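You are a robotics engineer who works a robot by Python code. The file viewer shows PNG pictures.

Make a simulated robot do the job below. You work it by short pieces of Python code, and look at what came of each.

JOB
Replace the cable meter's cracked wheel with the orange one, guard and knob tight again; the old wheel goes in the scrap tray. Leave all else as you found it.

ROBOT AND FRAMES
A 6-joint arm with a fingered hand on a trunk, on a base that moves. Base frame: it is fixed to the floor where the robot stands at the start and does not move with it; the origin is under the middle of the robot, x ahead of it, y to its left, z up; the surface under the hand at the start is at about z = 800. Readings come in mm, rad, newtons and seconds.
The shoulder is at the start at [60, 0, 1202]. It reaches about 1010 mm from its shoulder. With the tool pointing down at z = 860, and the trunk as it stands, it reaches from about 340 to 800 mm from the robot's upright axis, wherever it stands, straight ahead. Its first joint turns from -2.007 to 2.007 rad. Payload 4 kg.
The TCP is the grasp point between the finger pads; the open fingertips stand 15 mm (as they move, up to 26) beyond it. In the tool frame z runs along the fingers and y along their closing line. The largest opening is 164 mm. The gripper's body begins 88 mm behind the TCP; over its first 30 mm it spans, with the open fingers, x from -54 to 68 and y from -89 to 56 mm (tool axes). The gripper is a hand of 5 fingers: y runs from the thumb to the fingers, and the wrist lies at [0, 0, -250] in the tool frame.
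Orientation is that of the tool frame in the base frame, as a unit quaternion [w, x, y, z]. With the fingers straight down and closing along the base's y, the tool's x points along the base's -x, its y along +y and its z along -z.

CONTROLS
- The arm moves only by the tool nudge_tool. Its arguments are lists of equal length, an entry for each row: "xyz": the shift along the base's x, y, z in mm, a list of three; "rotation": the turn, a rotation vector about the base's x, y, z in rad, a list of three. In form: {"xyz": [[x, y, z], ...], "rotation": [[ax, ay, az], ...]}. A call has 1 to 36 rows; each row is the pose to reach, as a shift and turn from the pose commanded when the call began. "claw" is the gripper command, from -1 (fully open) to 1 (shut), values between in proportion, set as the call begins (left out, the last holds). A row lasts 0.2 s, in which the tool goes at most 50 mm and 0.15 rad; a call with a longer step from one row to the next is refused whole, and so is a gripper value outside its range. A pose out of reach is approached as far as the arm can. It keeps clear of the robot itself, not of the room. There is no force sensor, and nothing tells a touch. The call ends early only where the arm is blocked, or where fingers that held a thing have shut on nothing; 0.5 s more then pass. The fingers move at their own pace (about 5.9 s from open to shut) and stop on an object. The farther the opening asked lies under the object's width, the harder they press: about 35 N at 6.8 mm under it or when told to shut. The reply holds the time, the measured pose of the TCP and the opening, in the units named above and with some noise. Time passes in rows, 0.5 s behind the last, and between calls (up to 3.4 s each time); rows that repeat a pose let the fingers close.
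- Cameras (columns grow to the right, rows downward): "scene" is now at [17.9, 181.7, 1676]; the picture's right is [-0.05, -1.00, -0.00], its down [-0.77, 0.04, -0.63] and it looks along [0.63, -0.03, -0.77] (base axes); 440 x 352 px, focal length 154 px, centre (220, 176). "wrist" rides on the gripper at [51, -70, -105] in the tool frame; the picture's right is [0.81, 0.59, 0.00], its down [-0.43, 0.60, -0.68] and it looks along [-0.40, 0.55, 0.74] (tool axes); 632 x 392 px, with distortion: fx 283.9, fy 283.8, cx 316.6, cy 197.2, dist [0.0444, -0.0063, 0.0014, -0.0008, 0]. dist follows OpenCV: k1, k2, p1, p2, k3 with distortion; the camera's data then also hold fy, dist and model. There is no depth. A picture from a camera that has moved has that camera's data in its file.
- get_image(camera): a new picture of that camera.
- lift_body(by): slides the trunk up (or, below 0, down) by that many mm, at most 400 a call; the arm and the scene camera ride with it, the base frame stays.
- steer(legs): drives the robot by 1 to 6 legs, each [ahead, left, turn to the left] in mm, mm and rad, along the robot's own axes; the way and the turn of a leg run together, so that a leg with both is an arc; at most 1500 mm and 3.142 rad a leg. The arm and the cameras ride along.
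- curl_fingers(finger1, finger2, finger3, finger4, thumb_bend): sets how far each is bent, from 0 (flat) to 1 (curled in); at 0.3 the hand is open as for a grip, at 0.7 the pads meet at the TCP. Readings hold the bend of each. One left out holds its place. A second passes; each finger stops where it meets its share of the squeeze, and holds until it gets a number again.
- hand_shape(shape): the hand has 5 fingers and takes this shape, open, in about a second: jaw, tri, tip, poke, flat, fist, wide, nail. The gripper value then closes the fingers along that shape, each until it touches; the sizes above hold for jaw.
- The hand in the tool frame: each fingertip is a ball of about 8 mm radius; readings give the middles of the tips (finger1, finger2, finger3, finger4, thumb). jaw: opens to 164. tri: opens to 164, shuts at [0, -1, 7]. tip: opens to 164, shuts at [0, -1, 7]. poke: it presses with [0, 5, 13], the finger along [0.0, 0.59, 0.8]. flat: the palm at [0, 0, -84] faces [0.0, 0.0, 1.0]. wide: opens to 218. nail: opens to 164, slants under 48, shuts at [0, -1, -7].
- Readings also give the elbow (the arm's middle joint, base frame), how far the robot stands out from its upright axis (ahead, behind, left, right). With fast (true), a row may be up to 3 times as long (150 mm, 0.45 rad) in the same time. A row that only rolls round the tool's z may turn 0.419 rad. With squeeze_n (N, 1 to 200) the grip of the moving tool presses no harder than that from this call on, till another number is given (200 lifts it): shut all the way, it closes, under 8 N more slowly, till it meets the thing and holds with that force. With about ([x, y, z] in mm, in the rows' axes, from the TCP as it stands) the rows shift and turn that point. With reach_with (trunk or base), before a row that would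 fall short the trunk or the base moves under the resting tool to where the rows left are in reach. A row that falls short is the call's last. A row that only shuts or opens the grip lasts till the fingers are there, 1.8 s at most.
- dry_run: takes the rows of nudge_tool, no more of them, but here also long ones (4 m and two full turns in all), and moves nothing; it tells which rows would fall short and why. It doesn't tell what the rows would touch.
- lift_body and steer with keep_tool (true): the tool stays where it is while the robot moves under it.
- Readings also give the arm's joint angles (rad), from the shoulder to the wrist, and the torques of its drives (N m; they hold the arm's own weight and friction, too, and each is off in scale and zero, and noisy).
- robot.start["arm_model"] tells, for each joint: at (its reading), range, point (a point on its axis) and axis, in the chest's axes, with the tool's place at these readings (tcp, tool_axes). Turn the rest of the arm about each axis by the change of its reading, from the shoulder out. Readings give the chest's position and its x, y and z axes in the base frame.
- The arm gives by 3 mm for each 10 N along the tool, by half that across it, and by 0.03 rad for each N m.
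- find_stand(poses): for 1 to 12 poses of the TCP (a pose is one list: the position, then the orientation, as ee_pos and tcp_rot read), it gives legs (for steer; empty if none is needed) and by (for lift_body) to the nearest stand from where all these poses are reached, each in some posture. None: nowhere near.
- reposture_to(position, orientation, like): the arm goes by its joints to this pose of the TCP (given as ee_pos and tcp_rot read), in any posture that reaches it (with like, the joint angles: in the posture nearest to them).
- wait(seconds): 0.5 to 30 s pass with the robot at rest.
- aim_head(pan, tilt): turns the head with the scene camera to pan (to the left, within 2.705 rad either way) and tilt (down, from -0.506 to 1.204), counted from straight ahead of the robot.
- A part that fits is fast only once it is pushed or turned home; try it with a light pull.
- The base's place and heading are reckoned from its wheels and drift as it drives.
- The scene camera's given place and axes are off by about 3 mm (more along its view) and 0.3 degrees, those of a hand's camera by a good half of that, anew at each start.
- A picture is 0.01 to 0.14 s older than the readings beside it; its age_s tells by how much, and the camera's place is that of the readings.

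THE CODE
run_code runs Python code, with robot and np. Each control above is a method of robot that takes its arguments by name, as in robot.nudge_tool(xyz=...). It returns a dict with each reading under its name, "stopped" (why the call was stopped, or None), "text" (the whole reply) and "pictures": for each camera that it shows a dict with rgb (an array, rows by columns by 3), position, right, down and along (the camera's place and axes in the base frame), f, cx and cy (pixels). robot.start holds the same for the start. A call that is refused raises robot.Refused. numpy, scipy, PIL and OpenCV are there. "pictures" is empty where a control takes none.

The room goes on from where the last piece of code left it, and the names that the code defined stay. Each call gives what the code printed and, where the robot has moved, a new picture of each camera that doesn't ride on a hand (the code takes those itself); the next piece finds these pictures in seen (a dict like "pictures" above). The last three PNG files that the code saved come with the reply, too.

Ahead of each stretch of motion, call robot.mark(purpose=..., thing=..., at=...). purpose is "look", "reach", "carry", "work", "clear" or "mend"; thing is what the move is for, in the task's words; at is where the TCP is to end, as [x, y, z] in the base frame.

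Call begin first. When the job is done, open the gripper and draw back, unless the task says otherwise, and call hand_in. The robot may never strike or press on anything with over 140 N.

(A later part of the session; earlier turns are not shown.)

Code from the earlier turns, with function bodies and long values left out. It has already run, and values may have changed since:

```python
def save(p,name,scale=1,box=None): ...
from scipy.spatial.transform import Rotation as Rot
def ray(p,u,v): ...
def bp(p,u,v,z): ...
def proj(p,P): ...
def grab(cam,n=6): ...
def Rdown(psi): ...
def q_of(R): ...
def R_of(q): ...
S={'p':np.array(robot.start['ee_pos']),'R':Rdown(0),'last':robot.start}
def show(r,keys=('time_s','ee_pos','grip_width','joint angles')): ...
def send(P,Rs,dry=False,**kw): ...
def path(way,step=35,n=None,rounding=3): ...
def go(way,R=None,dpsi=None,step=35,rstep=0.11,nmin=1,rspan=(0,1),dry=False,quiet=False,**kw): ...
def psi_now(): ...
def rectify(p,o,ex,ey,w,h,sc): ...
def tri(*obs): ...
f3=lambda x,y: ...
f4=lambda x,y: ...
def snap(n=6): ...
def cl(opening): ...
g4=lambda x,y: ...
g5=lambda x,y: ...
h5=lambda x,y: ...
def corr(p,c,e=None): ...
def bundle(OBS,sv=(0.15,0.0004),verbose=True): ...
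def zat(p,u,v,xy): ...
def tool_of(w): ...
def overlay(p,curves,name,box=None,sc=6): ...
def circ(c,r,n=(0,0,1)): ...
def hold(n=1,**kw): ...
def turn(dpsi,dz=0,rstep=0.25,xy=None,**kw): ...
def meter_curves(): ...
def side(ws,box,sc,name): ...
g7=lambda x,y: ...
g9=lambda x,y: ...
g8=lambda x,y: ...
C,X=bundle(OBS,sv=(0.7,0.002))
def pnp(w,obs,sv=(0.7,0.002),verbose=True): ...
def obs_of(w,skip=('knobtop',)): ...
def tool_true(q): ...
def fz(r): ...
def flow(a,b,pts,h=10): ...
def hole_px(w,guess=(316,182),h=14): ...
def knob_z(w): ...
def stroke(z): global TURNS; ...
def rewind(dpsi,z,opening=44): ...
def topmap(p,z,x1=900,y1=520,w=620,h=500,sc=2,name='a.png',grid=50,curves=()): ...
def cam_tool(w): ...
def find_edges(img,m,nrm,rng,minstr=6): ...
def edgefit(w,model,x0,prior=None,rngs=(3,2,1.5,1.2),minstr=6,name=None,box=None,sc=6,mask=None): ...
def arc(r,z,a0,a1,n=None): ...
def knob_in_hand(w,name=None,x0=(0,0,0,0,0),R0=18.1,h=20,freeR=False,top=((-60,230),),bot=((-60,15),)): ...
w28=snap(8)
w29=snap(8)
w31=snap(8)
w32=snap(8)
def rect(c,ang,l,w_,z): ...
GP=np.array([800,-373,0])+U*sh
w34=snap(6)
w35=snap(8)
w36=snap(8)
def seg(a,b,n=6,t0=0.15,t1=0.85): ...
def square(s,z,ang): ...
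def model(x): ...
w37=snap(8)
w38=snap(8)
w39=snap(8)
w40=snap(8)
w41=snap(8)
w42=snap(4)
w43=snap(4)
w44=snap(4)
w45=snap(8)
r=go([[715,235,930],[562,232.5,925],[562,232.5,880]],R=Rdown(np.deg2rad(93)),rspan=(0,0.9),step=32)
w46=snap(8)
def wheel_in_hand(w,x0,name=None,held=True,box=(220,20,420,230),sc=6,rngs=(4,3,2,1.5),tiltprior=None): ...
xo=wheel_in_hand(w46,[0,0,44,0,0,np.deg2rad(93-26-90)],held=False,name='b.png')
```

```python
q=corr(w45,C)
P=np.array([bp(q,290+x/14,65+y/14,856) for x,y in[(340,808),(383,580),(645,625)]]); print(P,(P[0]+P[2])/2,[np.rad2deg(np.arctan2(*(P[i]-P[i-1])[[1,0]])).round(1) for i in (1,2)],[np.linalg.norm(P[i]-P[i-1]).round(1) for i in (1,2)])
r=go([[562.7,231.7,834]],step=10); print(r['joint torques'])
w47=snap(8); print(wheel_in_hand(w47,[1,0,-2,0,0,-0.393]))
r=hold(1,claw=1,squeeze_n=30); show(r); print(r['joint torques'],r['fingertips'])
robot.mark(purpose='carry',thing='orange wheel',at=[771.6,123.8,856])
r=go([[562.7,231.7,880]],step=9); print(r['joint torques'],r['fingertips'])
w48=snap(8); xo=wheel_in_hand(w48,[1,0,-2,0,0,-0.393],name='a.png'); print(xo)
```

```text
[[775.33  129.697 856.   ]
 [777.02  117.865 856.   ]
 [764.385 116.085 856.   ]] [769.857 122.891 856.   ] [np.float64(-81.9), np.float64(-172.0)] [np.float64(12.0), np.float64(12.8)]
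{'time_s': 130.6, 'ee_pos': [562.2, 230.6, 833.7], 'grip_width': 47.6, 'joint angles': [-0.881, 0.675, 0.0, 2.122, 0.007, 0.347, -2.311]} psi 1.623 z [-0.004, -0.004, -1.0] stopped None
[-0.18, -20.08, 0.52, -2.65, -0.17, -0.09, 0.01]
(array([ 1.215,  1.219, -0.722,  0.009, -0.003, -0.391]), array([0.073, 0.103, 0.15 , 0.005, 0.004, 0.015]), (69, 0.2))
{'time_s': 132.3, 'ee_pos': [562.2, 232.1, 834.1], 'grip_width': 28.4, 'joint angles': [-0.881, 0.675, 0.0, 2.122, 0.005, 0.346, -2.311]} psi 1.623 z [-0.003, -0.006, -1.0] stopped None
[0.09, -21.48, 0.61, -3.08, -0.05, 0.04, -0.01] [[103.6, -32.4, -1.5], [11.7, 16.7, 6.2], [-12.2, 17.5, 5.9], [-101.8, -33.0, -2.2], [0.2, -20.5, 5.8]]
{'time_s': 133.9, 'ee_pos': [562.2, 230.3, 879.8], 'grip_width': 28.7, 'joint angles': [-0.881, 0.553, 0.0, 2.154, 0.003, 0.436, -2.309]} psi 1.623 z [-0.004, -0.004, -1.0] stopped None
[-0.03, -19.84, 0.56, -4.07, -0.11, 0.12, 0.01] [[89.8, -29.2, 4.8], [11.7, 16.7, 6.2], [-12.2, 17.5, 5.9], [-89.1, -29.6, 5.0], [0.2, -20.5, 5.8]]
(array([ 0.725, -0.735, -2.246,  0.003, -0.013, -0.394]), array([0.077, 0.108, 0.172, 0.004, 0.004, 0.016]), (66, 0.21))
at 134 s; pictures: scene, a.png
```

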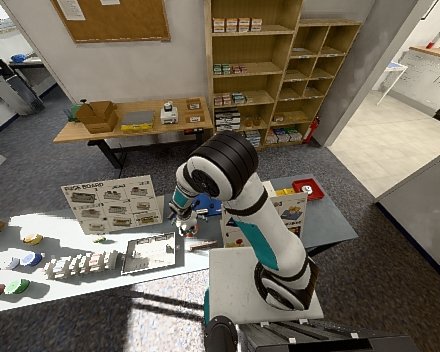

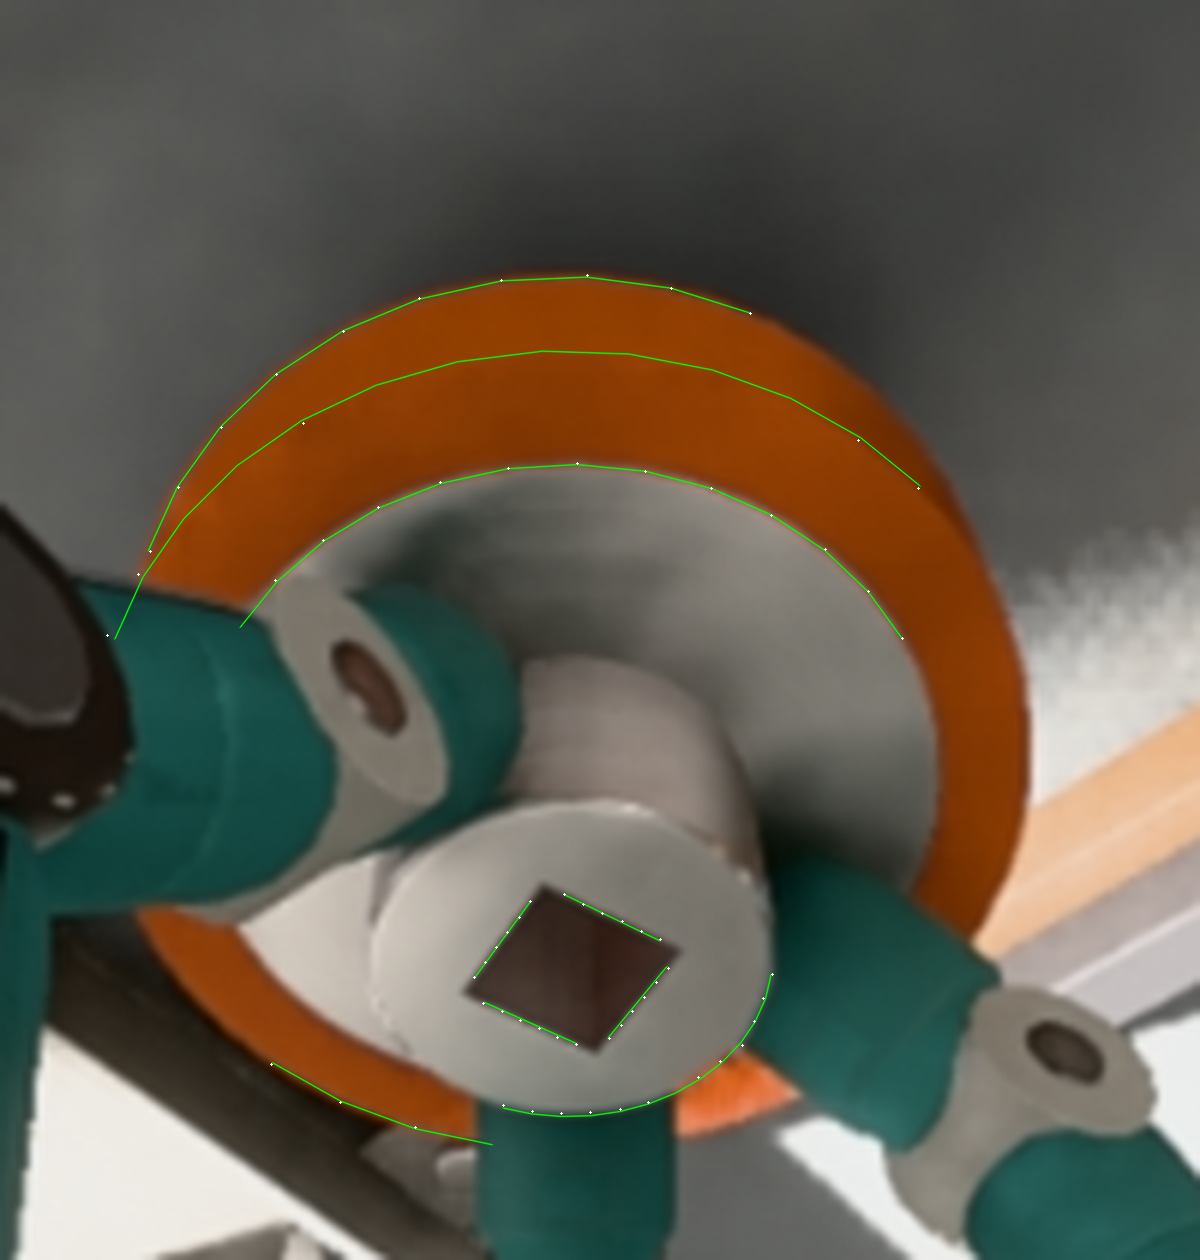

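```python
r=go([[562.7,231.7,935],[700,225,935],[771.2,124.3,932],[771.2,124.3,910]],R=Rdown(-0.269),rspan=(0.12,0.93),step=30,rstep=0.112); print(r['joint torques'],r['fingertips'])
w49=snap(8); xo=wheel_in_hand(w49,xo[0]); print(xo)
save(w49,'a.png',2)
```

```text
{'time_s': 138.5, 'ee_pos': [770.8, 123.5, 910.1], 'grip_width': 29.3, 'joint angles': [-0.429, 0.658, 0.0, 1.824, 0.007, 0.66, -0.874]} psi -0.267 z [-0.006, 0.001, -1.0] stopped None
[-0.2, -24.72, 0.65, -4.9, -0.18, 0.03, 0.01] [[89.8, -29.2, 4.8], [12.9, 17.2, 6.8], [-12.2, 17.5, 5.9], [-89.1, -29.6, 5.0], [-0.1, -20.2, 5.2]]
(array([ 0.933, -0.09 , -2.183,  0.027, -0.02 , -0.397]), array([0.069, 0.098, 0.142, 0.004, 0.003, 0.015]), (72, 0.18))
at 138 s; pictures: scene, a.png
```

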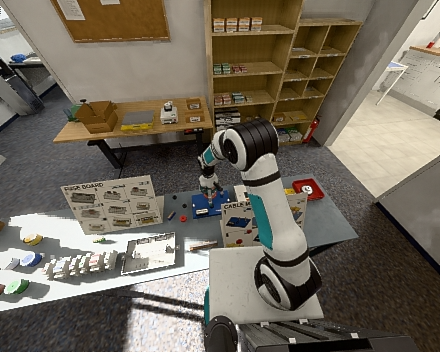

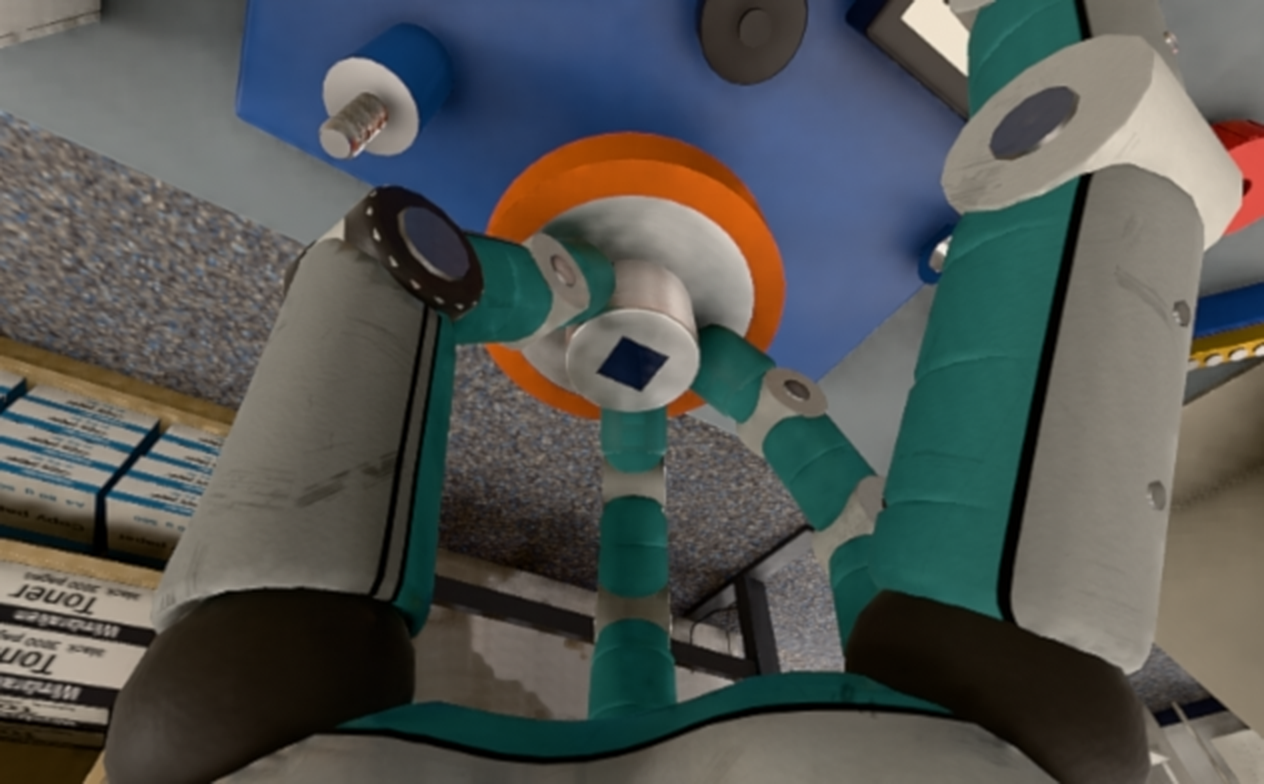

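```python
SH=np.array([770.8,123.3,0]); RM=Rot.from_euler('z',0.131)
def M2W(c): return RM.apply(c)+SH
def a_(cx,cy,r,z,a0,a1,n=None): return arc(r,z,a0,a1,n)+[cx,cy,0]
def finger_mask(w):
    return None
pri=lambda e:np.r_[e[:3]/0.8,e[3:6]/0.002]
def model(x):
    q=corr(w37,C,x[:6]); sx,sy,pr,rx,rr,rz,pb,pl,sz,ry=x[6:]
    cs=[arc(40,837.7,170,275),arc(32,838.1,150,265),arc(40,822.2,195,275)]+square(12.3,858,-0.012)+[a_(sx,sy,pr,860,60,200),a_(sx,sy,3.6,sz,-110,50),a_(rx,ry,rr,rz,-40,130),seg([pb,70,815.5],[pb,120,815.5]),seg([pb,pl,815.5],[-10,pl,815.5])]
    return [proj(q,M2W(c)) for c in cs]
x0=np.r_[np.zeros(6),0,-76,11,-64,14,837,42,120,882,0]
res=edgefit(w37,model,x0,prior=lambda x:np.r_[pri(x),(x[6]-0)/0.3,(x[15])/0.3,(x[6:]-x0[6:])/3],name='a.png',box=(110,0,490,290),sc=4,rngs=(5,4,3,2,1.5)); print(res)
MP=res[0][6:]
def model(x):
    q=corr(w49,C,x[:6]); sx,sy,pr,rx,rr,rz,pb,pl,sz,ry=MP
    cs=[a_(sx,sy,pr,860,20,290),a_(sx,sy,3.6,sz,-110,50),a_(rx,ry,rr,rz,-60,130),seg([pb,-120,815.5],[pb,-70,815.5]),seg([10,pl,815.5],[-30,pl,815.5]),seg([pb,-120,815.5],[0,-120,815.5])]
    return [proj(q,M2W(c)) for c in cs]
res=edgefit(w49,model,np.zeros(6),prior=pri,name='b.png',box=(110,0,490,290),sc=4,rngs=(4,3,2,1.5)); print(res)
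pt,Rt=tool_true(corr(w49,C,res[0])); x=xo[0]; Rk=Rot.from_rotvec([x[3],x[4],0])
print('tool',pt,(Rt*Rdown(0).inv()).as_euler('ZYX'),'top',pt+Rt.apply(x[:3])-SH,'bottom',pt+Rt.apply(x[:3]+Rk.apply([0,0,36]))-SH)
```

```text
(array([  0.323,   0.83 ,   0.205,  -0.   ,  -0.001,   0.001,  -0.156,
       -75.425,  11.047, -62.223,  13.537, 838.598,  44.157, 121.647,
       883.104,   0.032]), array([0.25 , 0.248, 0.212, 0.002, 0.002, 0.002, 0.157, 0.139, 0.077,
       0.189, 0.169, 0.613, 0.327, 0.499, 0.167, 0.294]), (119, 0.17))
(array([ 0.099, -0.031,  0.77 ,  0.002, -0.   ,  0.003]), array([0.305, 0.223, 0.149, 0.001, 0.002, 0.001]), (85, 0.18))
tool [772.146 123.709 909.369] [-0.264  0.004  0.003] top [  0.429   0.558 911.556] bottom [  0.761  -0.41  875.57 ]
at 138 s; pictures: a.png, b.png
```

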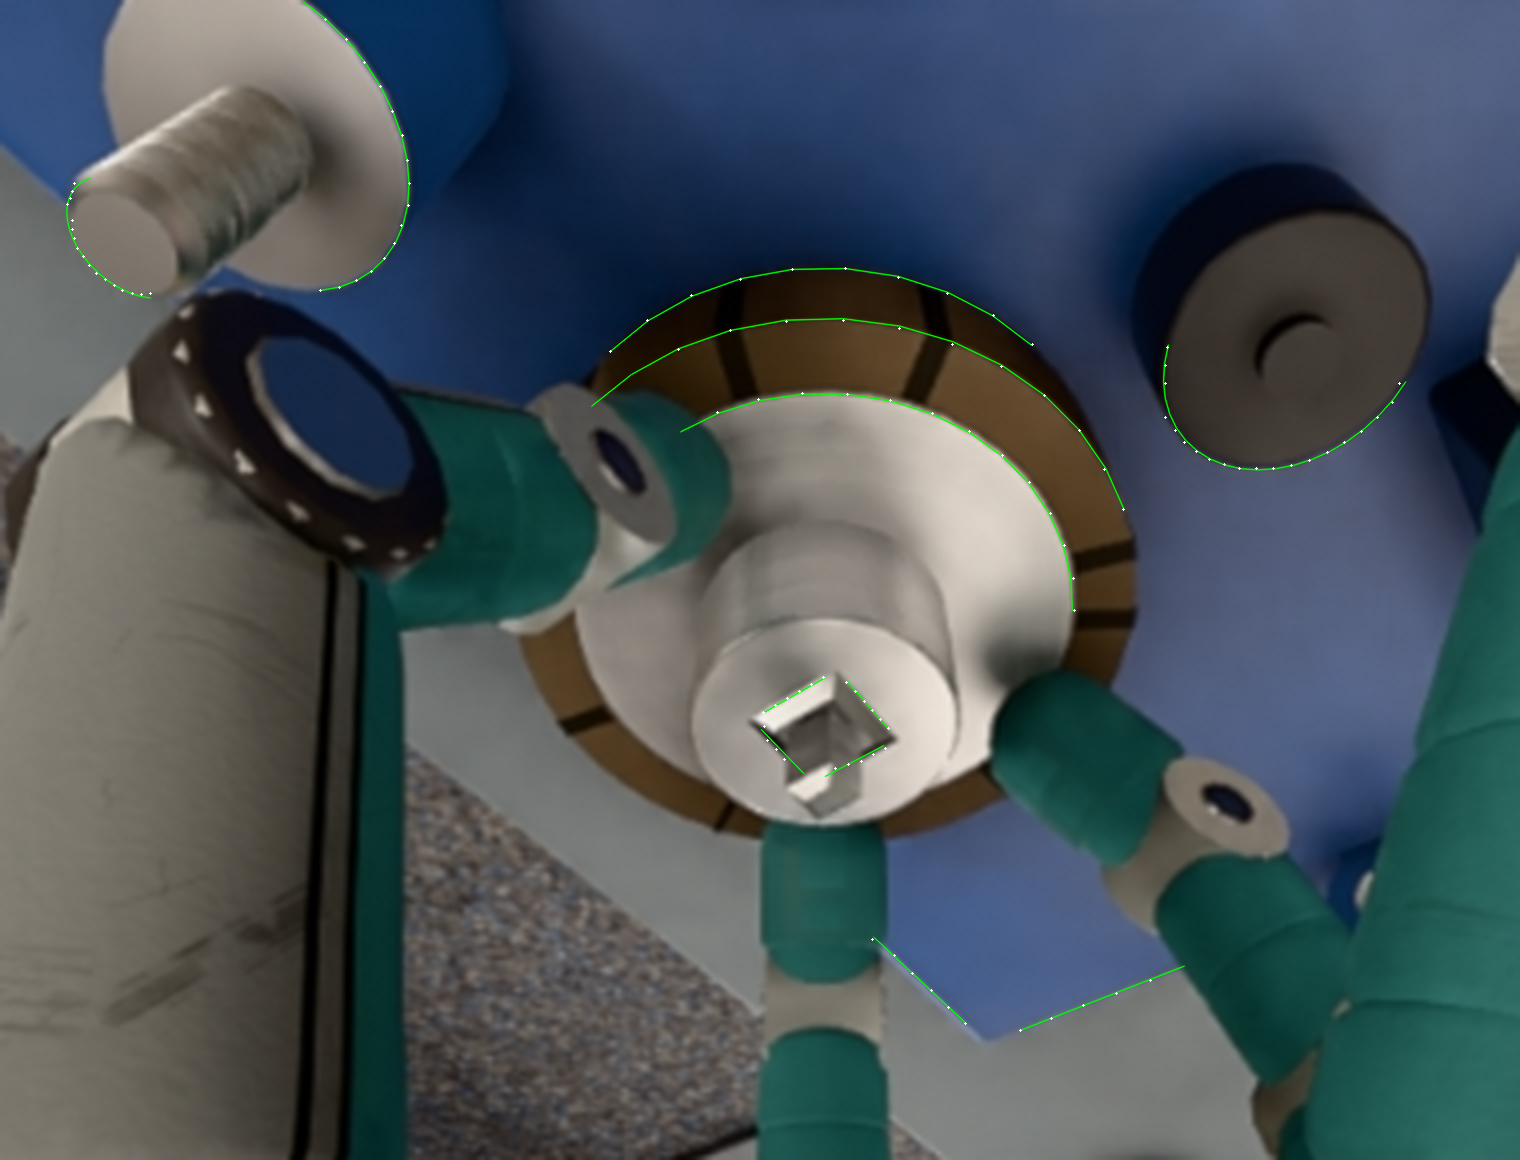

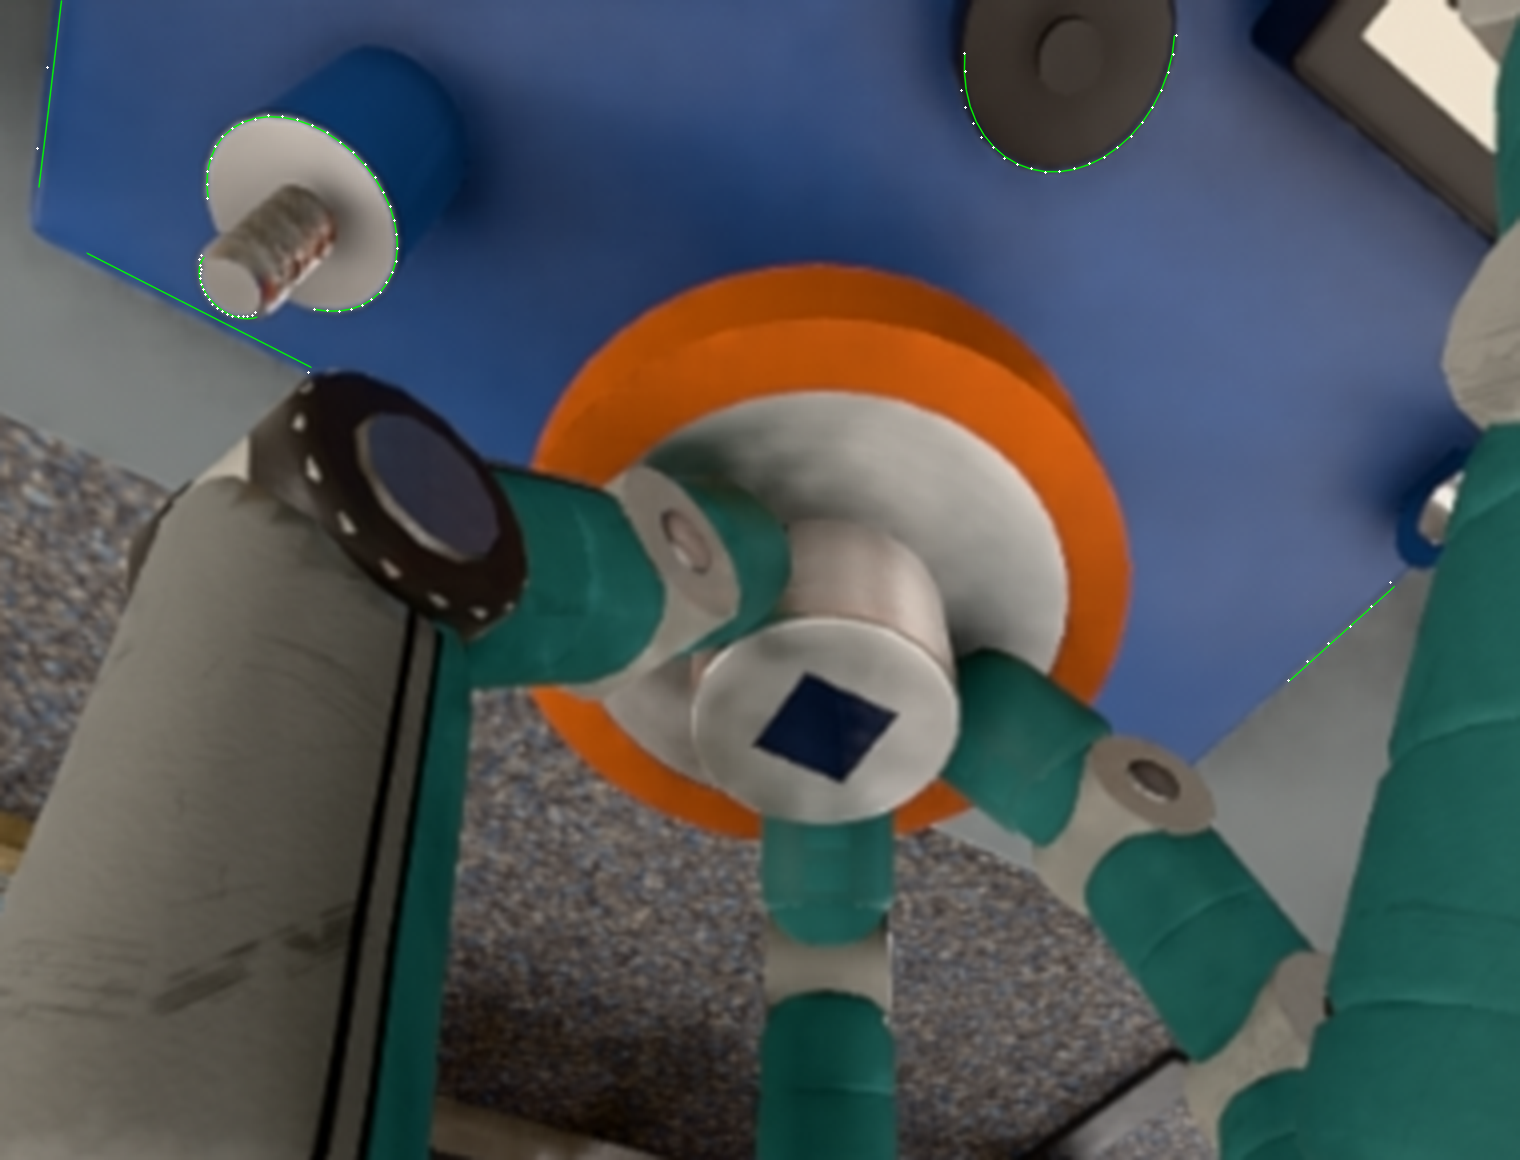

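```python
RW=Rot.from_rotvec([0.024,0.008,-0.005])*S['R']; WP=np.array([770.8,123.85,0])
r=go([WP+[0,0,905],WP+[0,0,895]],R=RW,rspan=(0,0.5),step=4); print(r['joint torques']); t0=r['joint torques'][1]
r=go([WP+[0,0,884]],step=2.5); print(r['joint torques'],r['fingertips'])
w50=snap(8); print(wheel_in_hand(w50,xo[0])); save(w50,'a.png',2)
```

```text
{'time_s': 139.5, 'ee_pos': [769.7, 122.9, 894.6], 'grip_width': 29.3, 'joint angles': [-0.421, 0.682, 0.0, 1.831, 0.04, 0.621, -0.902]} psi -0.275 z [-0.005, 0.023, -1.0] stopped None
[0.12, -24.12, 0.69, -5.29, -0.08, 0.03, -0.05]
{'time_s': 140.8, 'ee_pos': [769.8, 123.2, 885.0], 'grip_width': 29.3, 'joint angles': [-0.422, 0.707, 0.0, 1.826, 0.04, 0.602, -0.902]} psi -0.275 z [-0.005, 0.021, -1.0] stopped None
[-0.06, -24.34, 0.71, -4.85, 0.15, -0.15, -0.05] [[89.8, -29.2, 4.8], [12.9, 17.2, 6.8], [-11.6, 16.8, 6.0], [-89.1, -29.6, 5.0], [-0.1, -20.2, 5.2]]
(array([ 1.037,  0.019, -2.138,  0.033, -0.025, -0.415]), array([0.068, 0.094, 0.137, 0.004, 0.004, 0.014]), (74, 0.18))
at 141 s; pictures: scene, a.png
```

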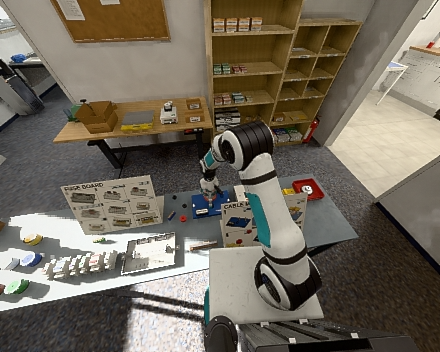

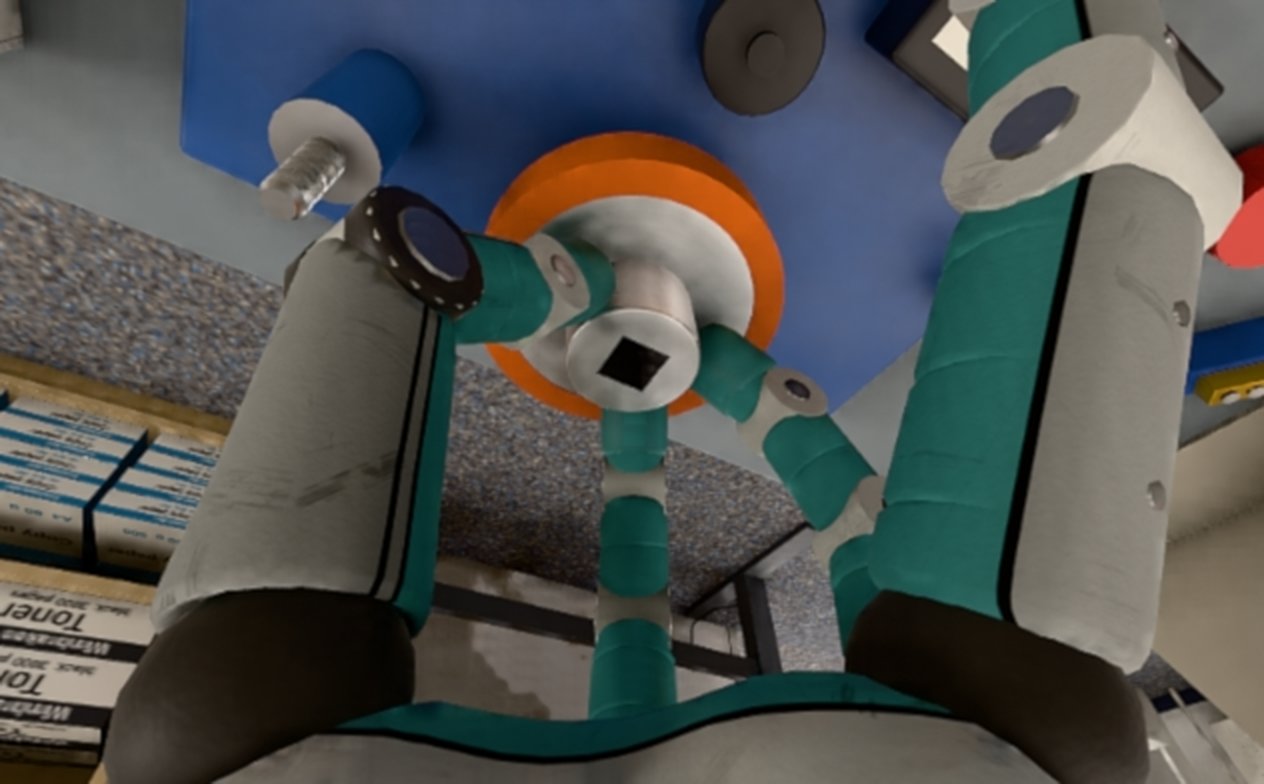

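```python
r=go([WP+[0,0,861]],step=4); print(r['joint torques'])
robot.mark(purpose='work',thing='orange wheel',at=[770.8,123.9,855])
if r['joint torques'][1]<-20:
    r=go([WP+[0,0,853]],step=2); print(r['joint torques'],r['fingertips'])
w51=snap(8); print(wheel_in_hand(w51,xo[0])); save(w51,'a.png',2); side([w38,w51],(260,130,380,220),6,'b.png')
```

```text
{'time_s': 142.4, 'ee_pos': [771.0, 124.4, 859.9], 'grip_width': 28.9, 'joint angles': [-0.422, 0.757, 0.0, 1.812, 0.042, 0.565, -0.906]} psi -0.275 z [-0.005, 0.023, -1.0] stopped None
[-1.21, -23.97, 0.6, -5.06, 0.34, 0.06, 0.0]
{'time_s': 143.4, 'ee_pos': [771.9, 124.4, 856.9], 'grip_width': 28.8, 'joint angles': [-0.421, 0.77, 0.0, 1.806, 0.044, 0.559, -0.909]} psi -0.275 z [-0.003, 0.023, -1.0] stopped None
[0.0, -20.26, 0.68, -3.87, 0.11, -0.56, -0.04] [[89.8, -29.2, 4.8], [12.1, 17.2, 6.4], [-11.6, 16.8, 6.0], [-89.1, -29.6, 5.0], [-0.4, -21.1, 5.3]]
(array([ 0.667, -0.309, -2.358,  0.019, -0.009, -0.393]), array([0.071, 0.1  , 0.149, 0.004, 0.004, 0.019]), (68, 0.2))
at 143 s; pictures: scene, a.png, b.png
```

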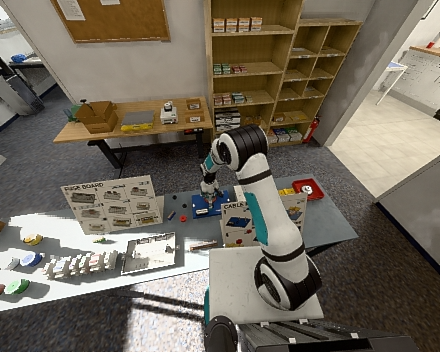

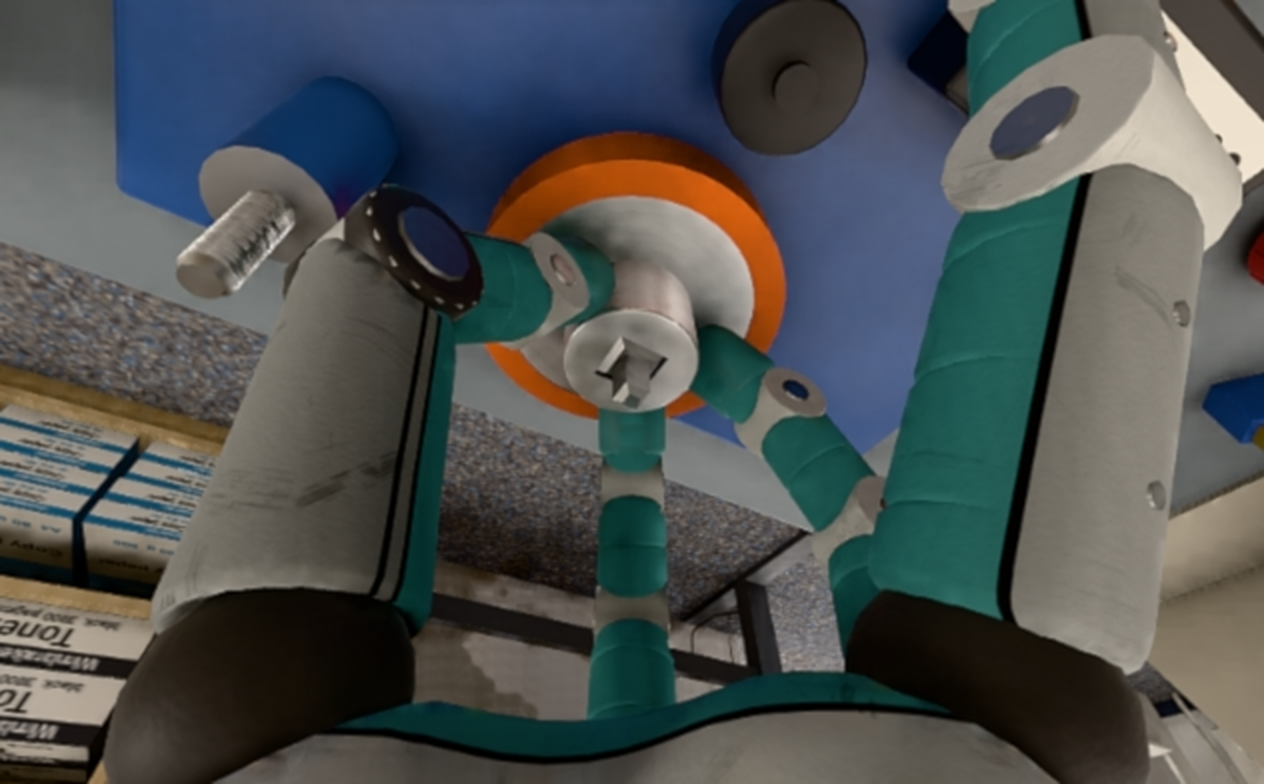

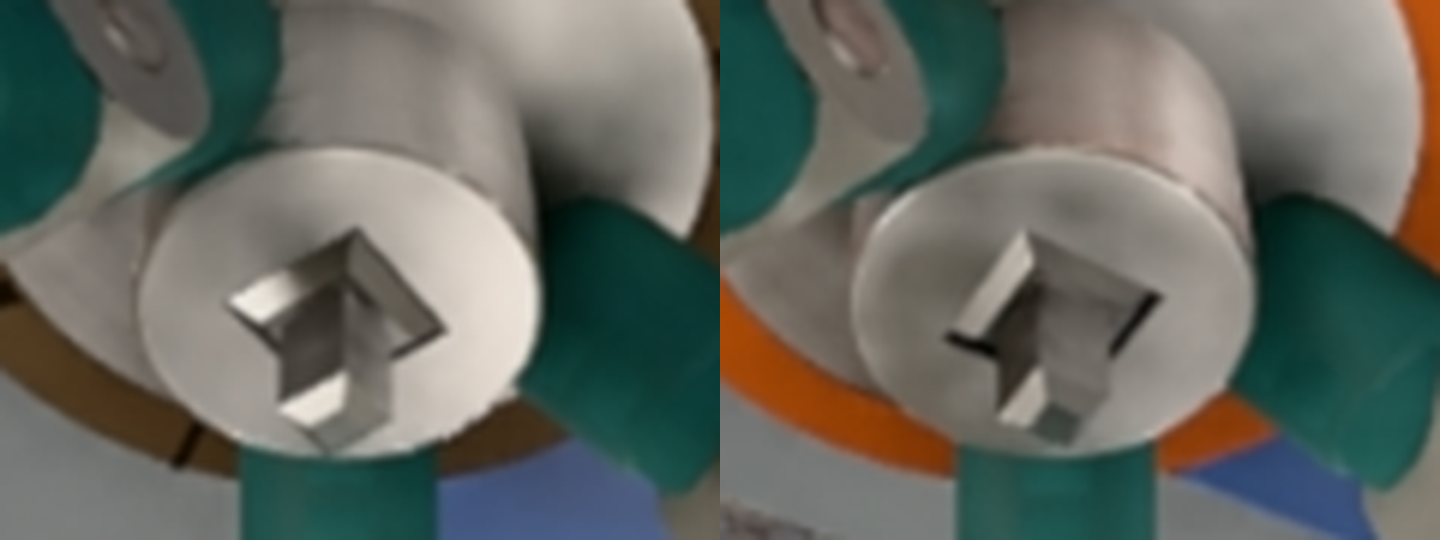

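```python
def reg(w,name=None,post=(20,290),rol=(-60,130),extra=True):
    def model(x):
        q=corr(w,C,x[:6]); sx,sy,pr,rx,rr,rz,pb,pl,sz,ry=MP
        cs=[a_(sx,sy,pr,860,*post),a_(sx,sy,3.6,sz,-110,50),a_(rx,ry,rr,rz,*rol)]
        if extra: cs+=[seg([pb+0.5,-118,815.5],[pb+0.5,-90,815.5]),seg([pb,pl,815.5],[25,pl,815.5]),seg([pb,-121,815.5],[0,-121,815.5])]
        else: cs+=[seg([pb,70,815.5],[pb,120,815.5]),seg([pb,pl,815.5],[10,pl,815.5])]
        return [proj(q,M2W(c)) for c in cs]
    res=edgefit(w,model,np.zeros(6),prior=pri,name=name,box=(40,0,490,290),sc=3,rngs=(5,4,3,2,1.5)); print(res[0],res[2])
    return corr(w,C,res[0])
for w,x0_,kw,tip in((w38,[1,0,-2.5,0,0,0.02],dict(post=(60,200),rol=(-40,130),extra=False),(260+333/6,130+434/6)),(w51,xo[0],dict(post=(100,290),name='a.png'),(260+(1055-720)/6,130+425/6))):
    q=reg(w,**kw); pt,Rt=tool_true(q); x=wheel_in_hand(w,x0_)[0]; Rk=Rot.from_rotvec([x[3],x[4],0])
    print('tool',pt,'top',pt+Rt.apply(x[:3])-SH,'bottom',pt+Rt.apply(x[:3]+Rk.apply([0,0,36]))-SH,'pin',zat(q,*tip,SH[:2]))
```

```text
[ 0.322  0.725  0.158  0.    -0.001  0.001] (64, 0.16)
tool [771.397 123.081 856.035] top [ -0.568  -0.471 858.519] bottom [ -0.488  -0.38  822.519] pin [771.004 123.189 871.149]
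[ 0.404 -0.45  -1.249  0.001  0.     0.   ] (66, 0.23)
tool [771.714 123.574 856.2  ] top [  0.195   0.1   858.556] bottom [  0.222   0.22  822.556] pin [770.882 123.2   871.023]
at 143 s; pictures: a.png
```

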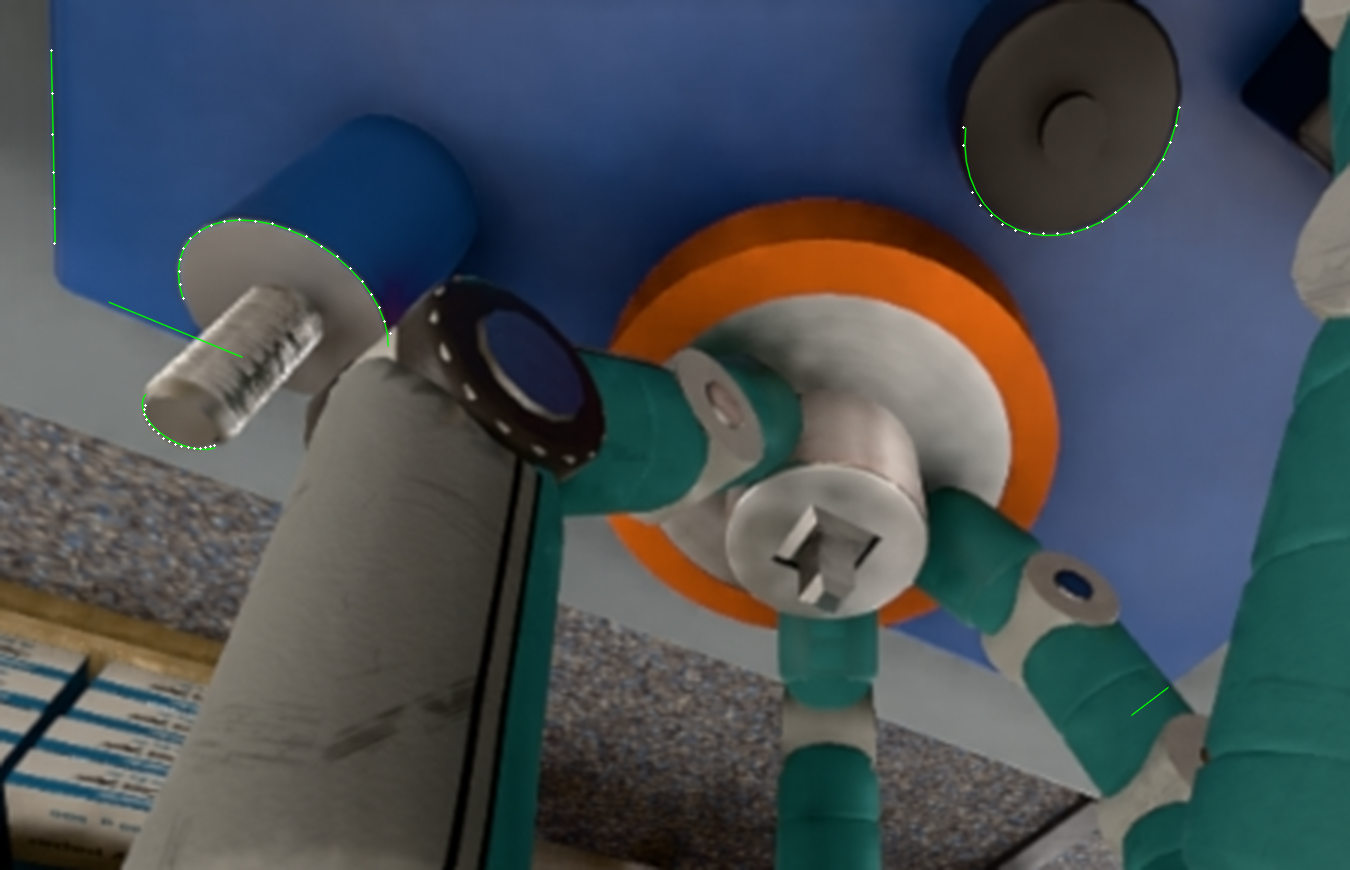

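```python
r=go([WP+[0,0,850]],step=1.5); print(r['joint torques'],r['fingertips'])
w52=snap(8)
robot.mark(purpose='clear',thing='orange wheel',at=[770.8,123.9,925])
r=send([WP+[0,0,855],WP+[0,0,855],WP+[0,0,858]],[np.zeros(3)]*3,claw=cl(44)); show(r); print(r['joint torques'])
w53=snap(8)
for w in (w52,w53):
    q=reg(w,post=(130,290)); pt,Rt=tool_true(q); x=wheel_in_hand(w,xo[0]+[0,0,2*(w is w53),0,0,0])[0]; Rk=Rot.from_rotvec([x[3],x[4],0])
    print('tool',pt,'top',pt+Rt.apply(x[:3])-SH,'bottom',pt+Rt.apply(x[:3]+Rk.apply([0,0,36]))-SH)
side([w51,w52,w53],(270,135,360,220),5,'b.png')
```

```text
{'time_s': 143.9, 'ee_pos': [772.0, 124.4, 856.6], 'grip_width': 29.2, 'joint angles': [-0.421, 0.773, 0.0, 1.803, 0.044, 0.56, -0.908]} psi -0.275 z [-0.005, 0.023, -1.0] stopped None
[0.1, -17.67, 0.53, -3.51, -0.11, -1.05, 0.02] [[89.8, -29.2, 4.8], [12.7, 15.9, 6.4], [-11.6, 16.8, 6.0], [-89.1, -29.6, 5.0], [-0.4, -21.1, 5.3]]
{'time_s': 145.0, 'ee_pos': [770.3, 124.3, 859.0], 'grip_width': 44.8, 'joint angles': [-0.421, 0.763, 0.0, 1.81, 0.044, 0.562, -0.908]} psi -0.275 z [-0.005, 0.023, -1.0] stopped None
[0.28, -24.05, 0.68, -4.2, -0.12, 0.06, -0.04]
[ 0.491 -0.496 -1.143  0.001  0.001  0.   ] (68, 0.28)
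tool [771.847 123.619 855.867] top [  0.213   0.09  858.617] bottom [  0.189   0.181 822.617]
[ 0.305  0.806  0.038  0.002 -0.001  0.002] (73, 0.26)
tool [771.321 123.382 858.282] top [ -0.051   0.001 858.739] bottom [  0.032   0.048 822.739]
at 145 s; pictures: scene, b.png
```

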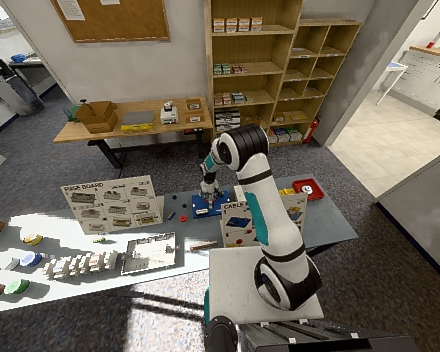

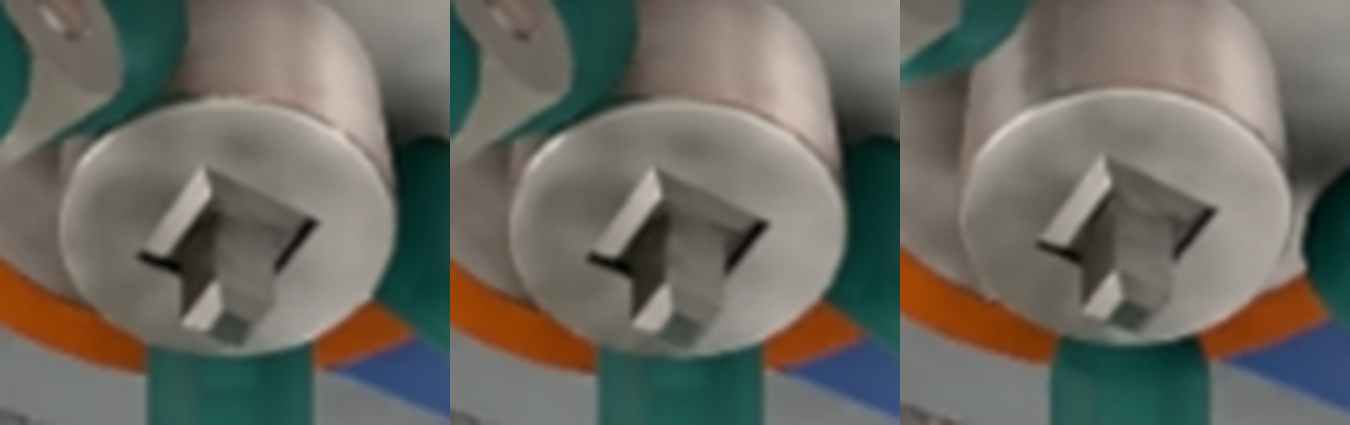

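```python
robot.mark(purpose='reach',thing='guard',at=(GP+[0,0,823.5]).round(1).tolist())
r=go([WP+[0,0,935],[805,-150,935],GP+[0,0,925],GP+[0,0,862]],R=Rdown(0.131),rspan=(0.12,0.8),step=36,claw=cl(40)); print(r['joint torques'])
w54=snap(8)
def guard_in_hand(w,x0,name=None,hole=True,rngs=(5,4,3,2,1.5),far=True,dims=None):
    q=cam_tool(w)
    def model(x):
        L0,L1,Wd,hy,hr=GD if dims is None else x[6:]
        cs=[seg([-Wd,-L0,0],[Wd-8,-L0,0],12,0.05,0.95),seg([Wd,-L0+14,0],[Wd,15,0],14,0.02,0.98),seg([-Wd,-L0,0],[-Wd,-L0+22,0],6,0.05,0.95)]
        if far: cs+=[seg([-Wd,L1,0],[-Wd+14,L1,0],5),seg([-Wd,L1,0],[-Wd,L1-22,0],5)]
        if hole: cs+=[a_(0,hy,hr,0,0,360,20)]
        Rk=Rot.from_rotvec([x[3],x[4],0])*Rot.from_euler('z',x[5])
        return [proj(q,Rk.apply(c)+x[:3]) for c in cs]
    if dims is not None: return edgefit(w,model,np.r_[x0,GD],name=name,box=(140,0,440,270),sc=4,rngs=rngs,prior=dims)
    return edgefit(w,model,x0,name=name,box=(140,0,440,270),sc=4,rngs=rngs)
GD=np.array([70.8,70.8,24,-49.8,4.8])
res=guard_in_hand(w35,[1,-1,16.5,0,0,0],name='a.png',dims=lambda x:np.r_[x[3:5]/0.002,(x[6]-x[7])/0.01,(x[8]-24)/0.05,(x[6]-70.8)/0.5]); print(res)
GD=res[0][6:]
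for w,h in((w28,False),(w29,False),(w31,True),(w32,True),(w34,True),(w35,True)): print(guard_in_hand(w,[1,-1,16.5,0,0,0],hole=h))
xg=guard_in_hand(w54,[1,-1,55.5,0,0,0],name='b.png'); print(xg)
```

```text
{'time_s': 149.8, 'ee_pos': [800.5, -376.3, 860.7], 'grip_width': 40.1, 'joint angles': [0.508, 0.857, 0.0, 1.609, 0.007, 0.675, -2.211]} psi 0.132 z [-0.0, 0.004, -1.0] stopped None
[-0.33, -26.18, 0.58, -4.83, -0.08, -0.09, 0.04]
(array([  1.486,  -0.288,  16.565,   0.001,  -0.   ,  -0.007,  70.407,
        70.407,  24.012, -50.235,   4.82 ]), array([0.134, 0.22 , 0.335, 0.002, 0.002, 0.001, 0.222, 0.222, 0.048,
       0.195, 0.041]), (59, 0.09))
(array([  4.172, -10.661,   9.8  ,  -0.063,   0.05 ,  -0.049]), array([0.756, 2.261, 2.419, 0.009, 0.045, 0.005]), (23, 0.16))
(array([ 2.448,  0.049, 16.57 ,  0.015, -0.107,  0.001]), array([0.235, 0.041, 0.976, 0.005, 0.033, 0.003]), (42, 0.1))
(array([ 1.563, -0.778, 16.279, -0.004, -0.004, -0.014]), array([0.101, 0.033, 0.264, 0.002, 0.008, 0.002]), (57, 0.1))
(array([ 1.426, -1.114, 16.497, -0.007, -0.005, -0.007]), array([0.096, 0.032, 0.262, 0.002, 0.008, 0.002]), (59, 0.09))
(array([ 1.607, -1.111, 16.223, -0.001, -0.003, -0.01 ]), array([0.095, 0.034, 0.26 , 0.002, 0.008, 0.001]), (62, 0.1))
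(array([ 1.484, -0.287, 16.579,  0.002, -0.001, -0.007]), array([0.096, 0.034, 0.259, 0.002, 0.008, 0.001]), (59, 0.09))
(array([ 1.735, -0.892, 54.052, -0.001, -0.006, -0.005]), array([0.112, 0.049, 0.415, 0.003, 0.012, 0.002]), (59, 0.1))
at 150 s; pictures: scene, a.png, b.png
```

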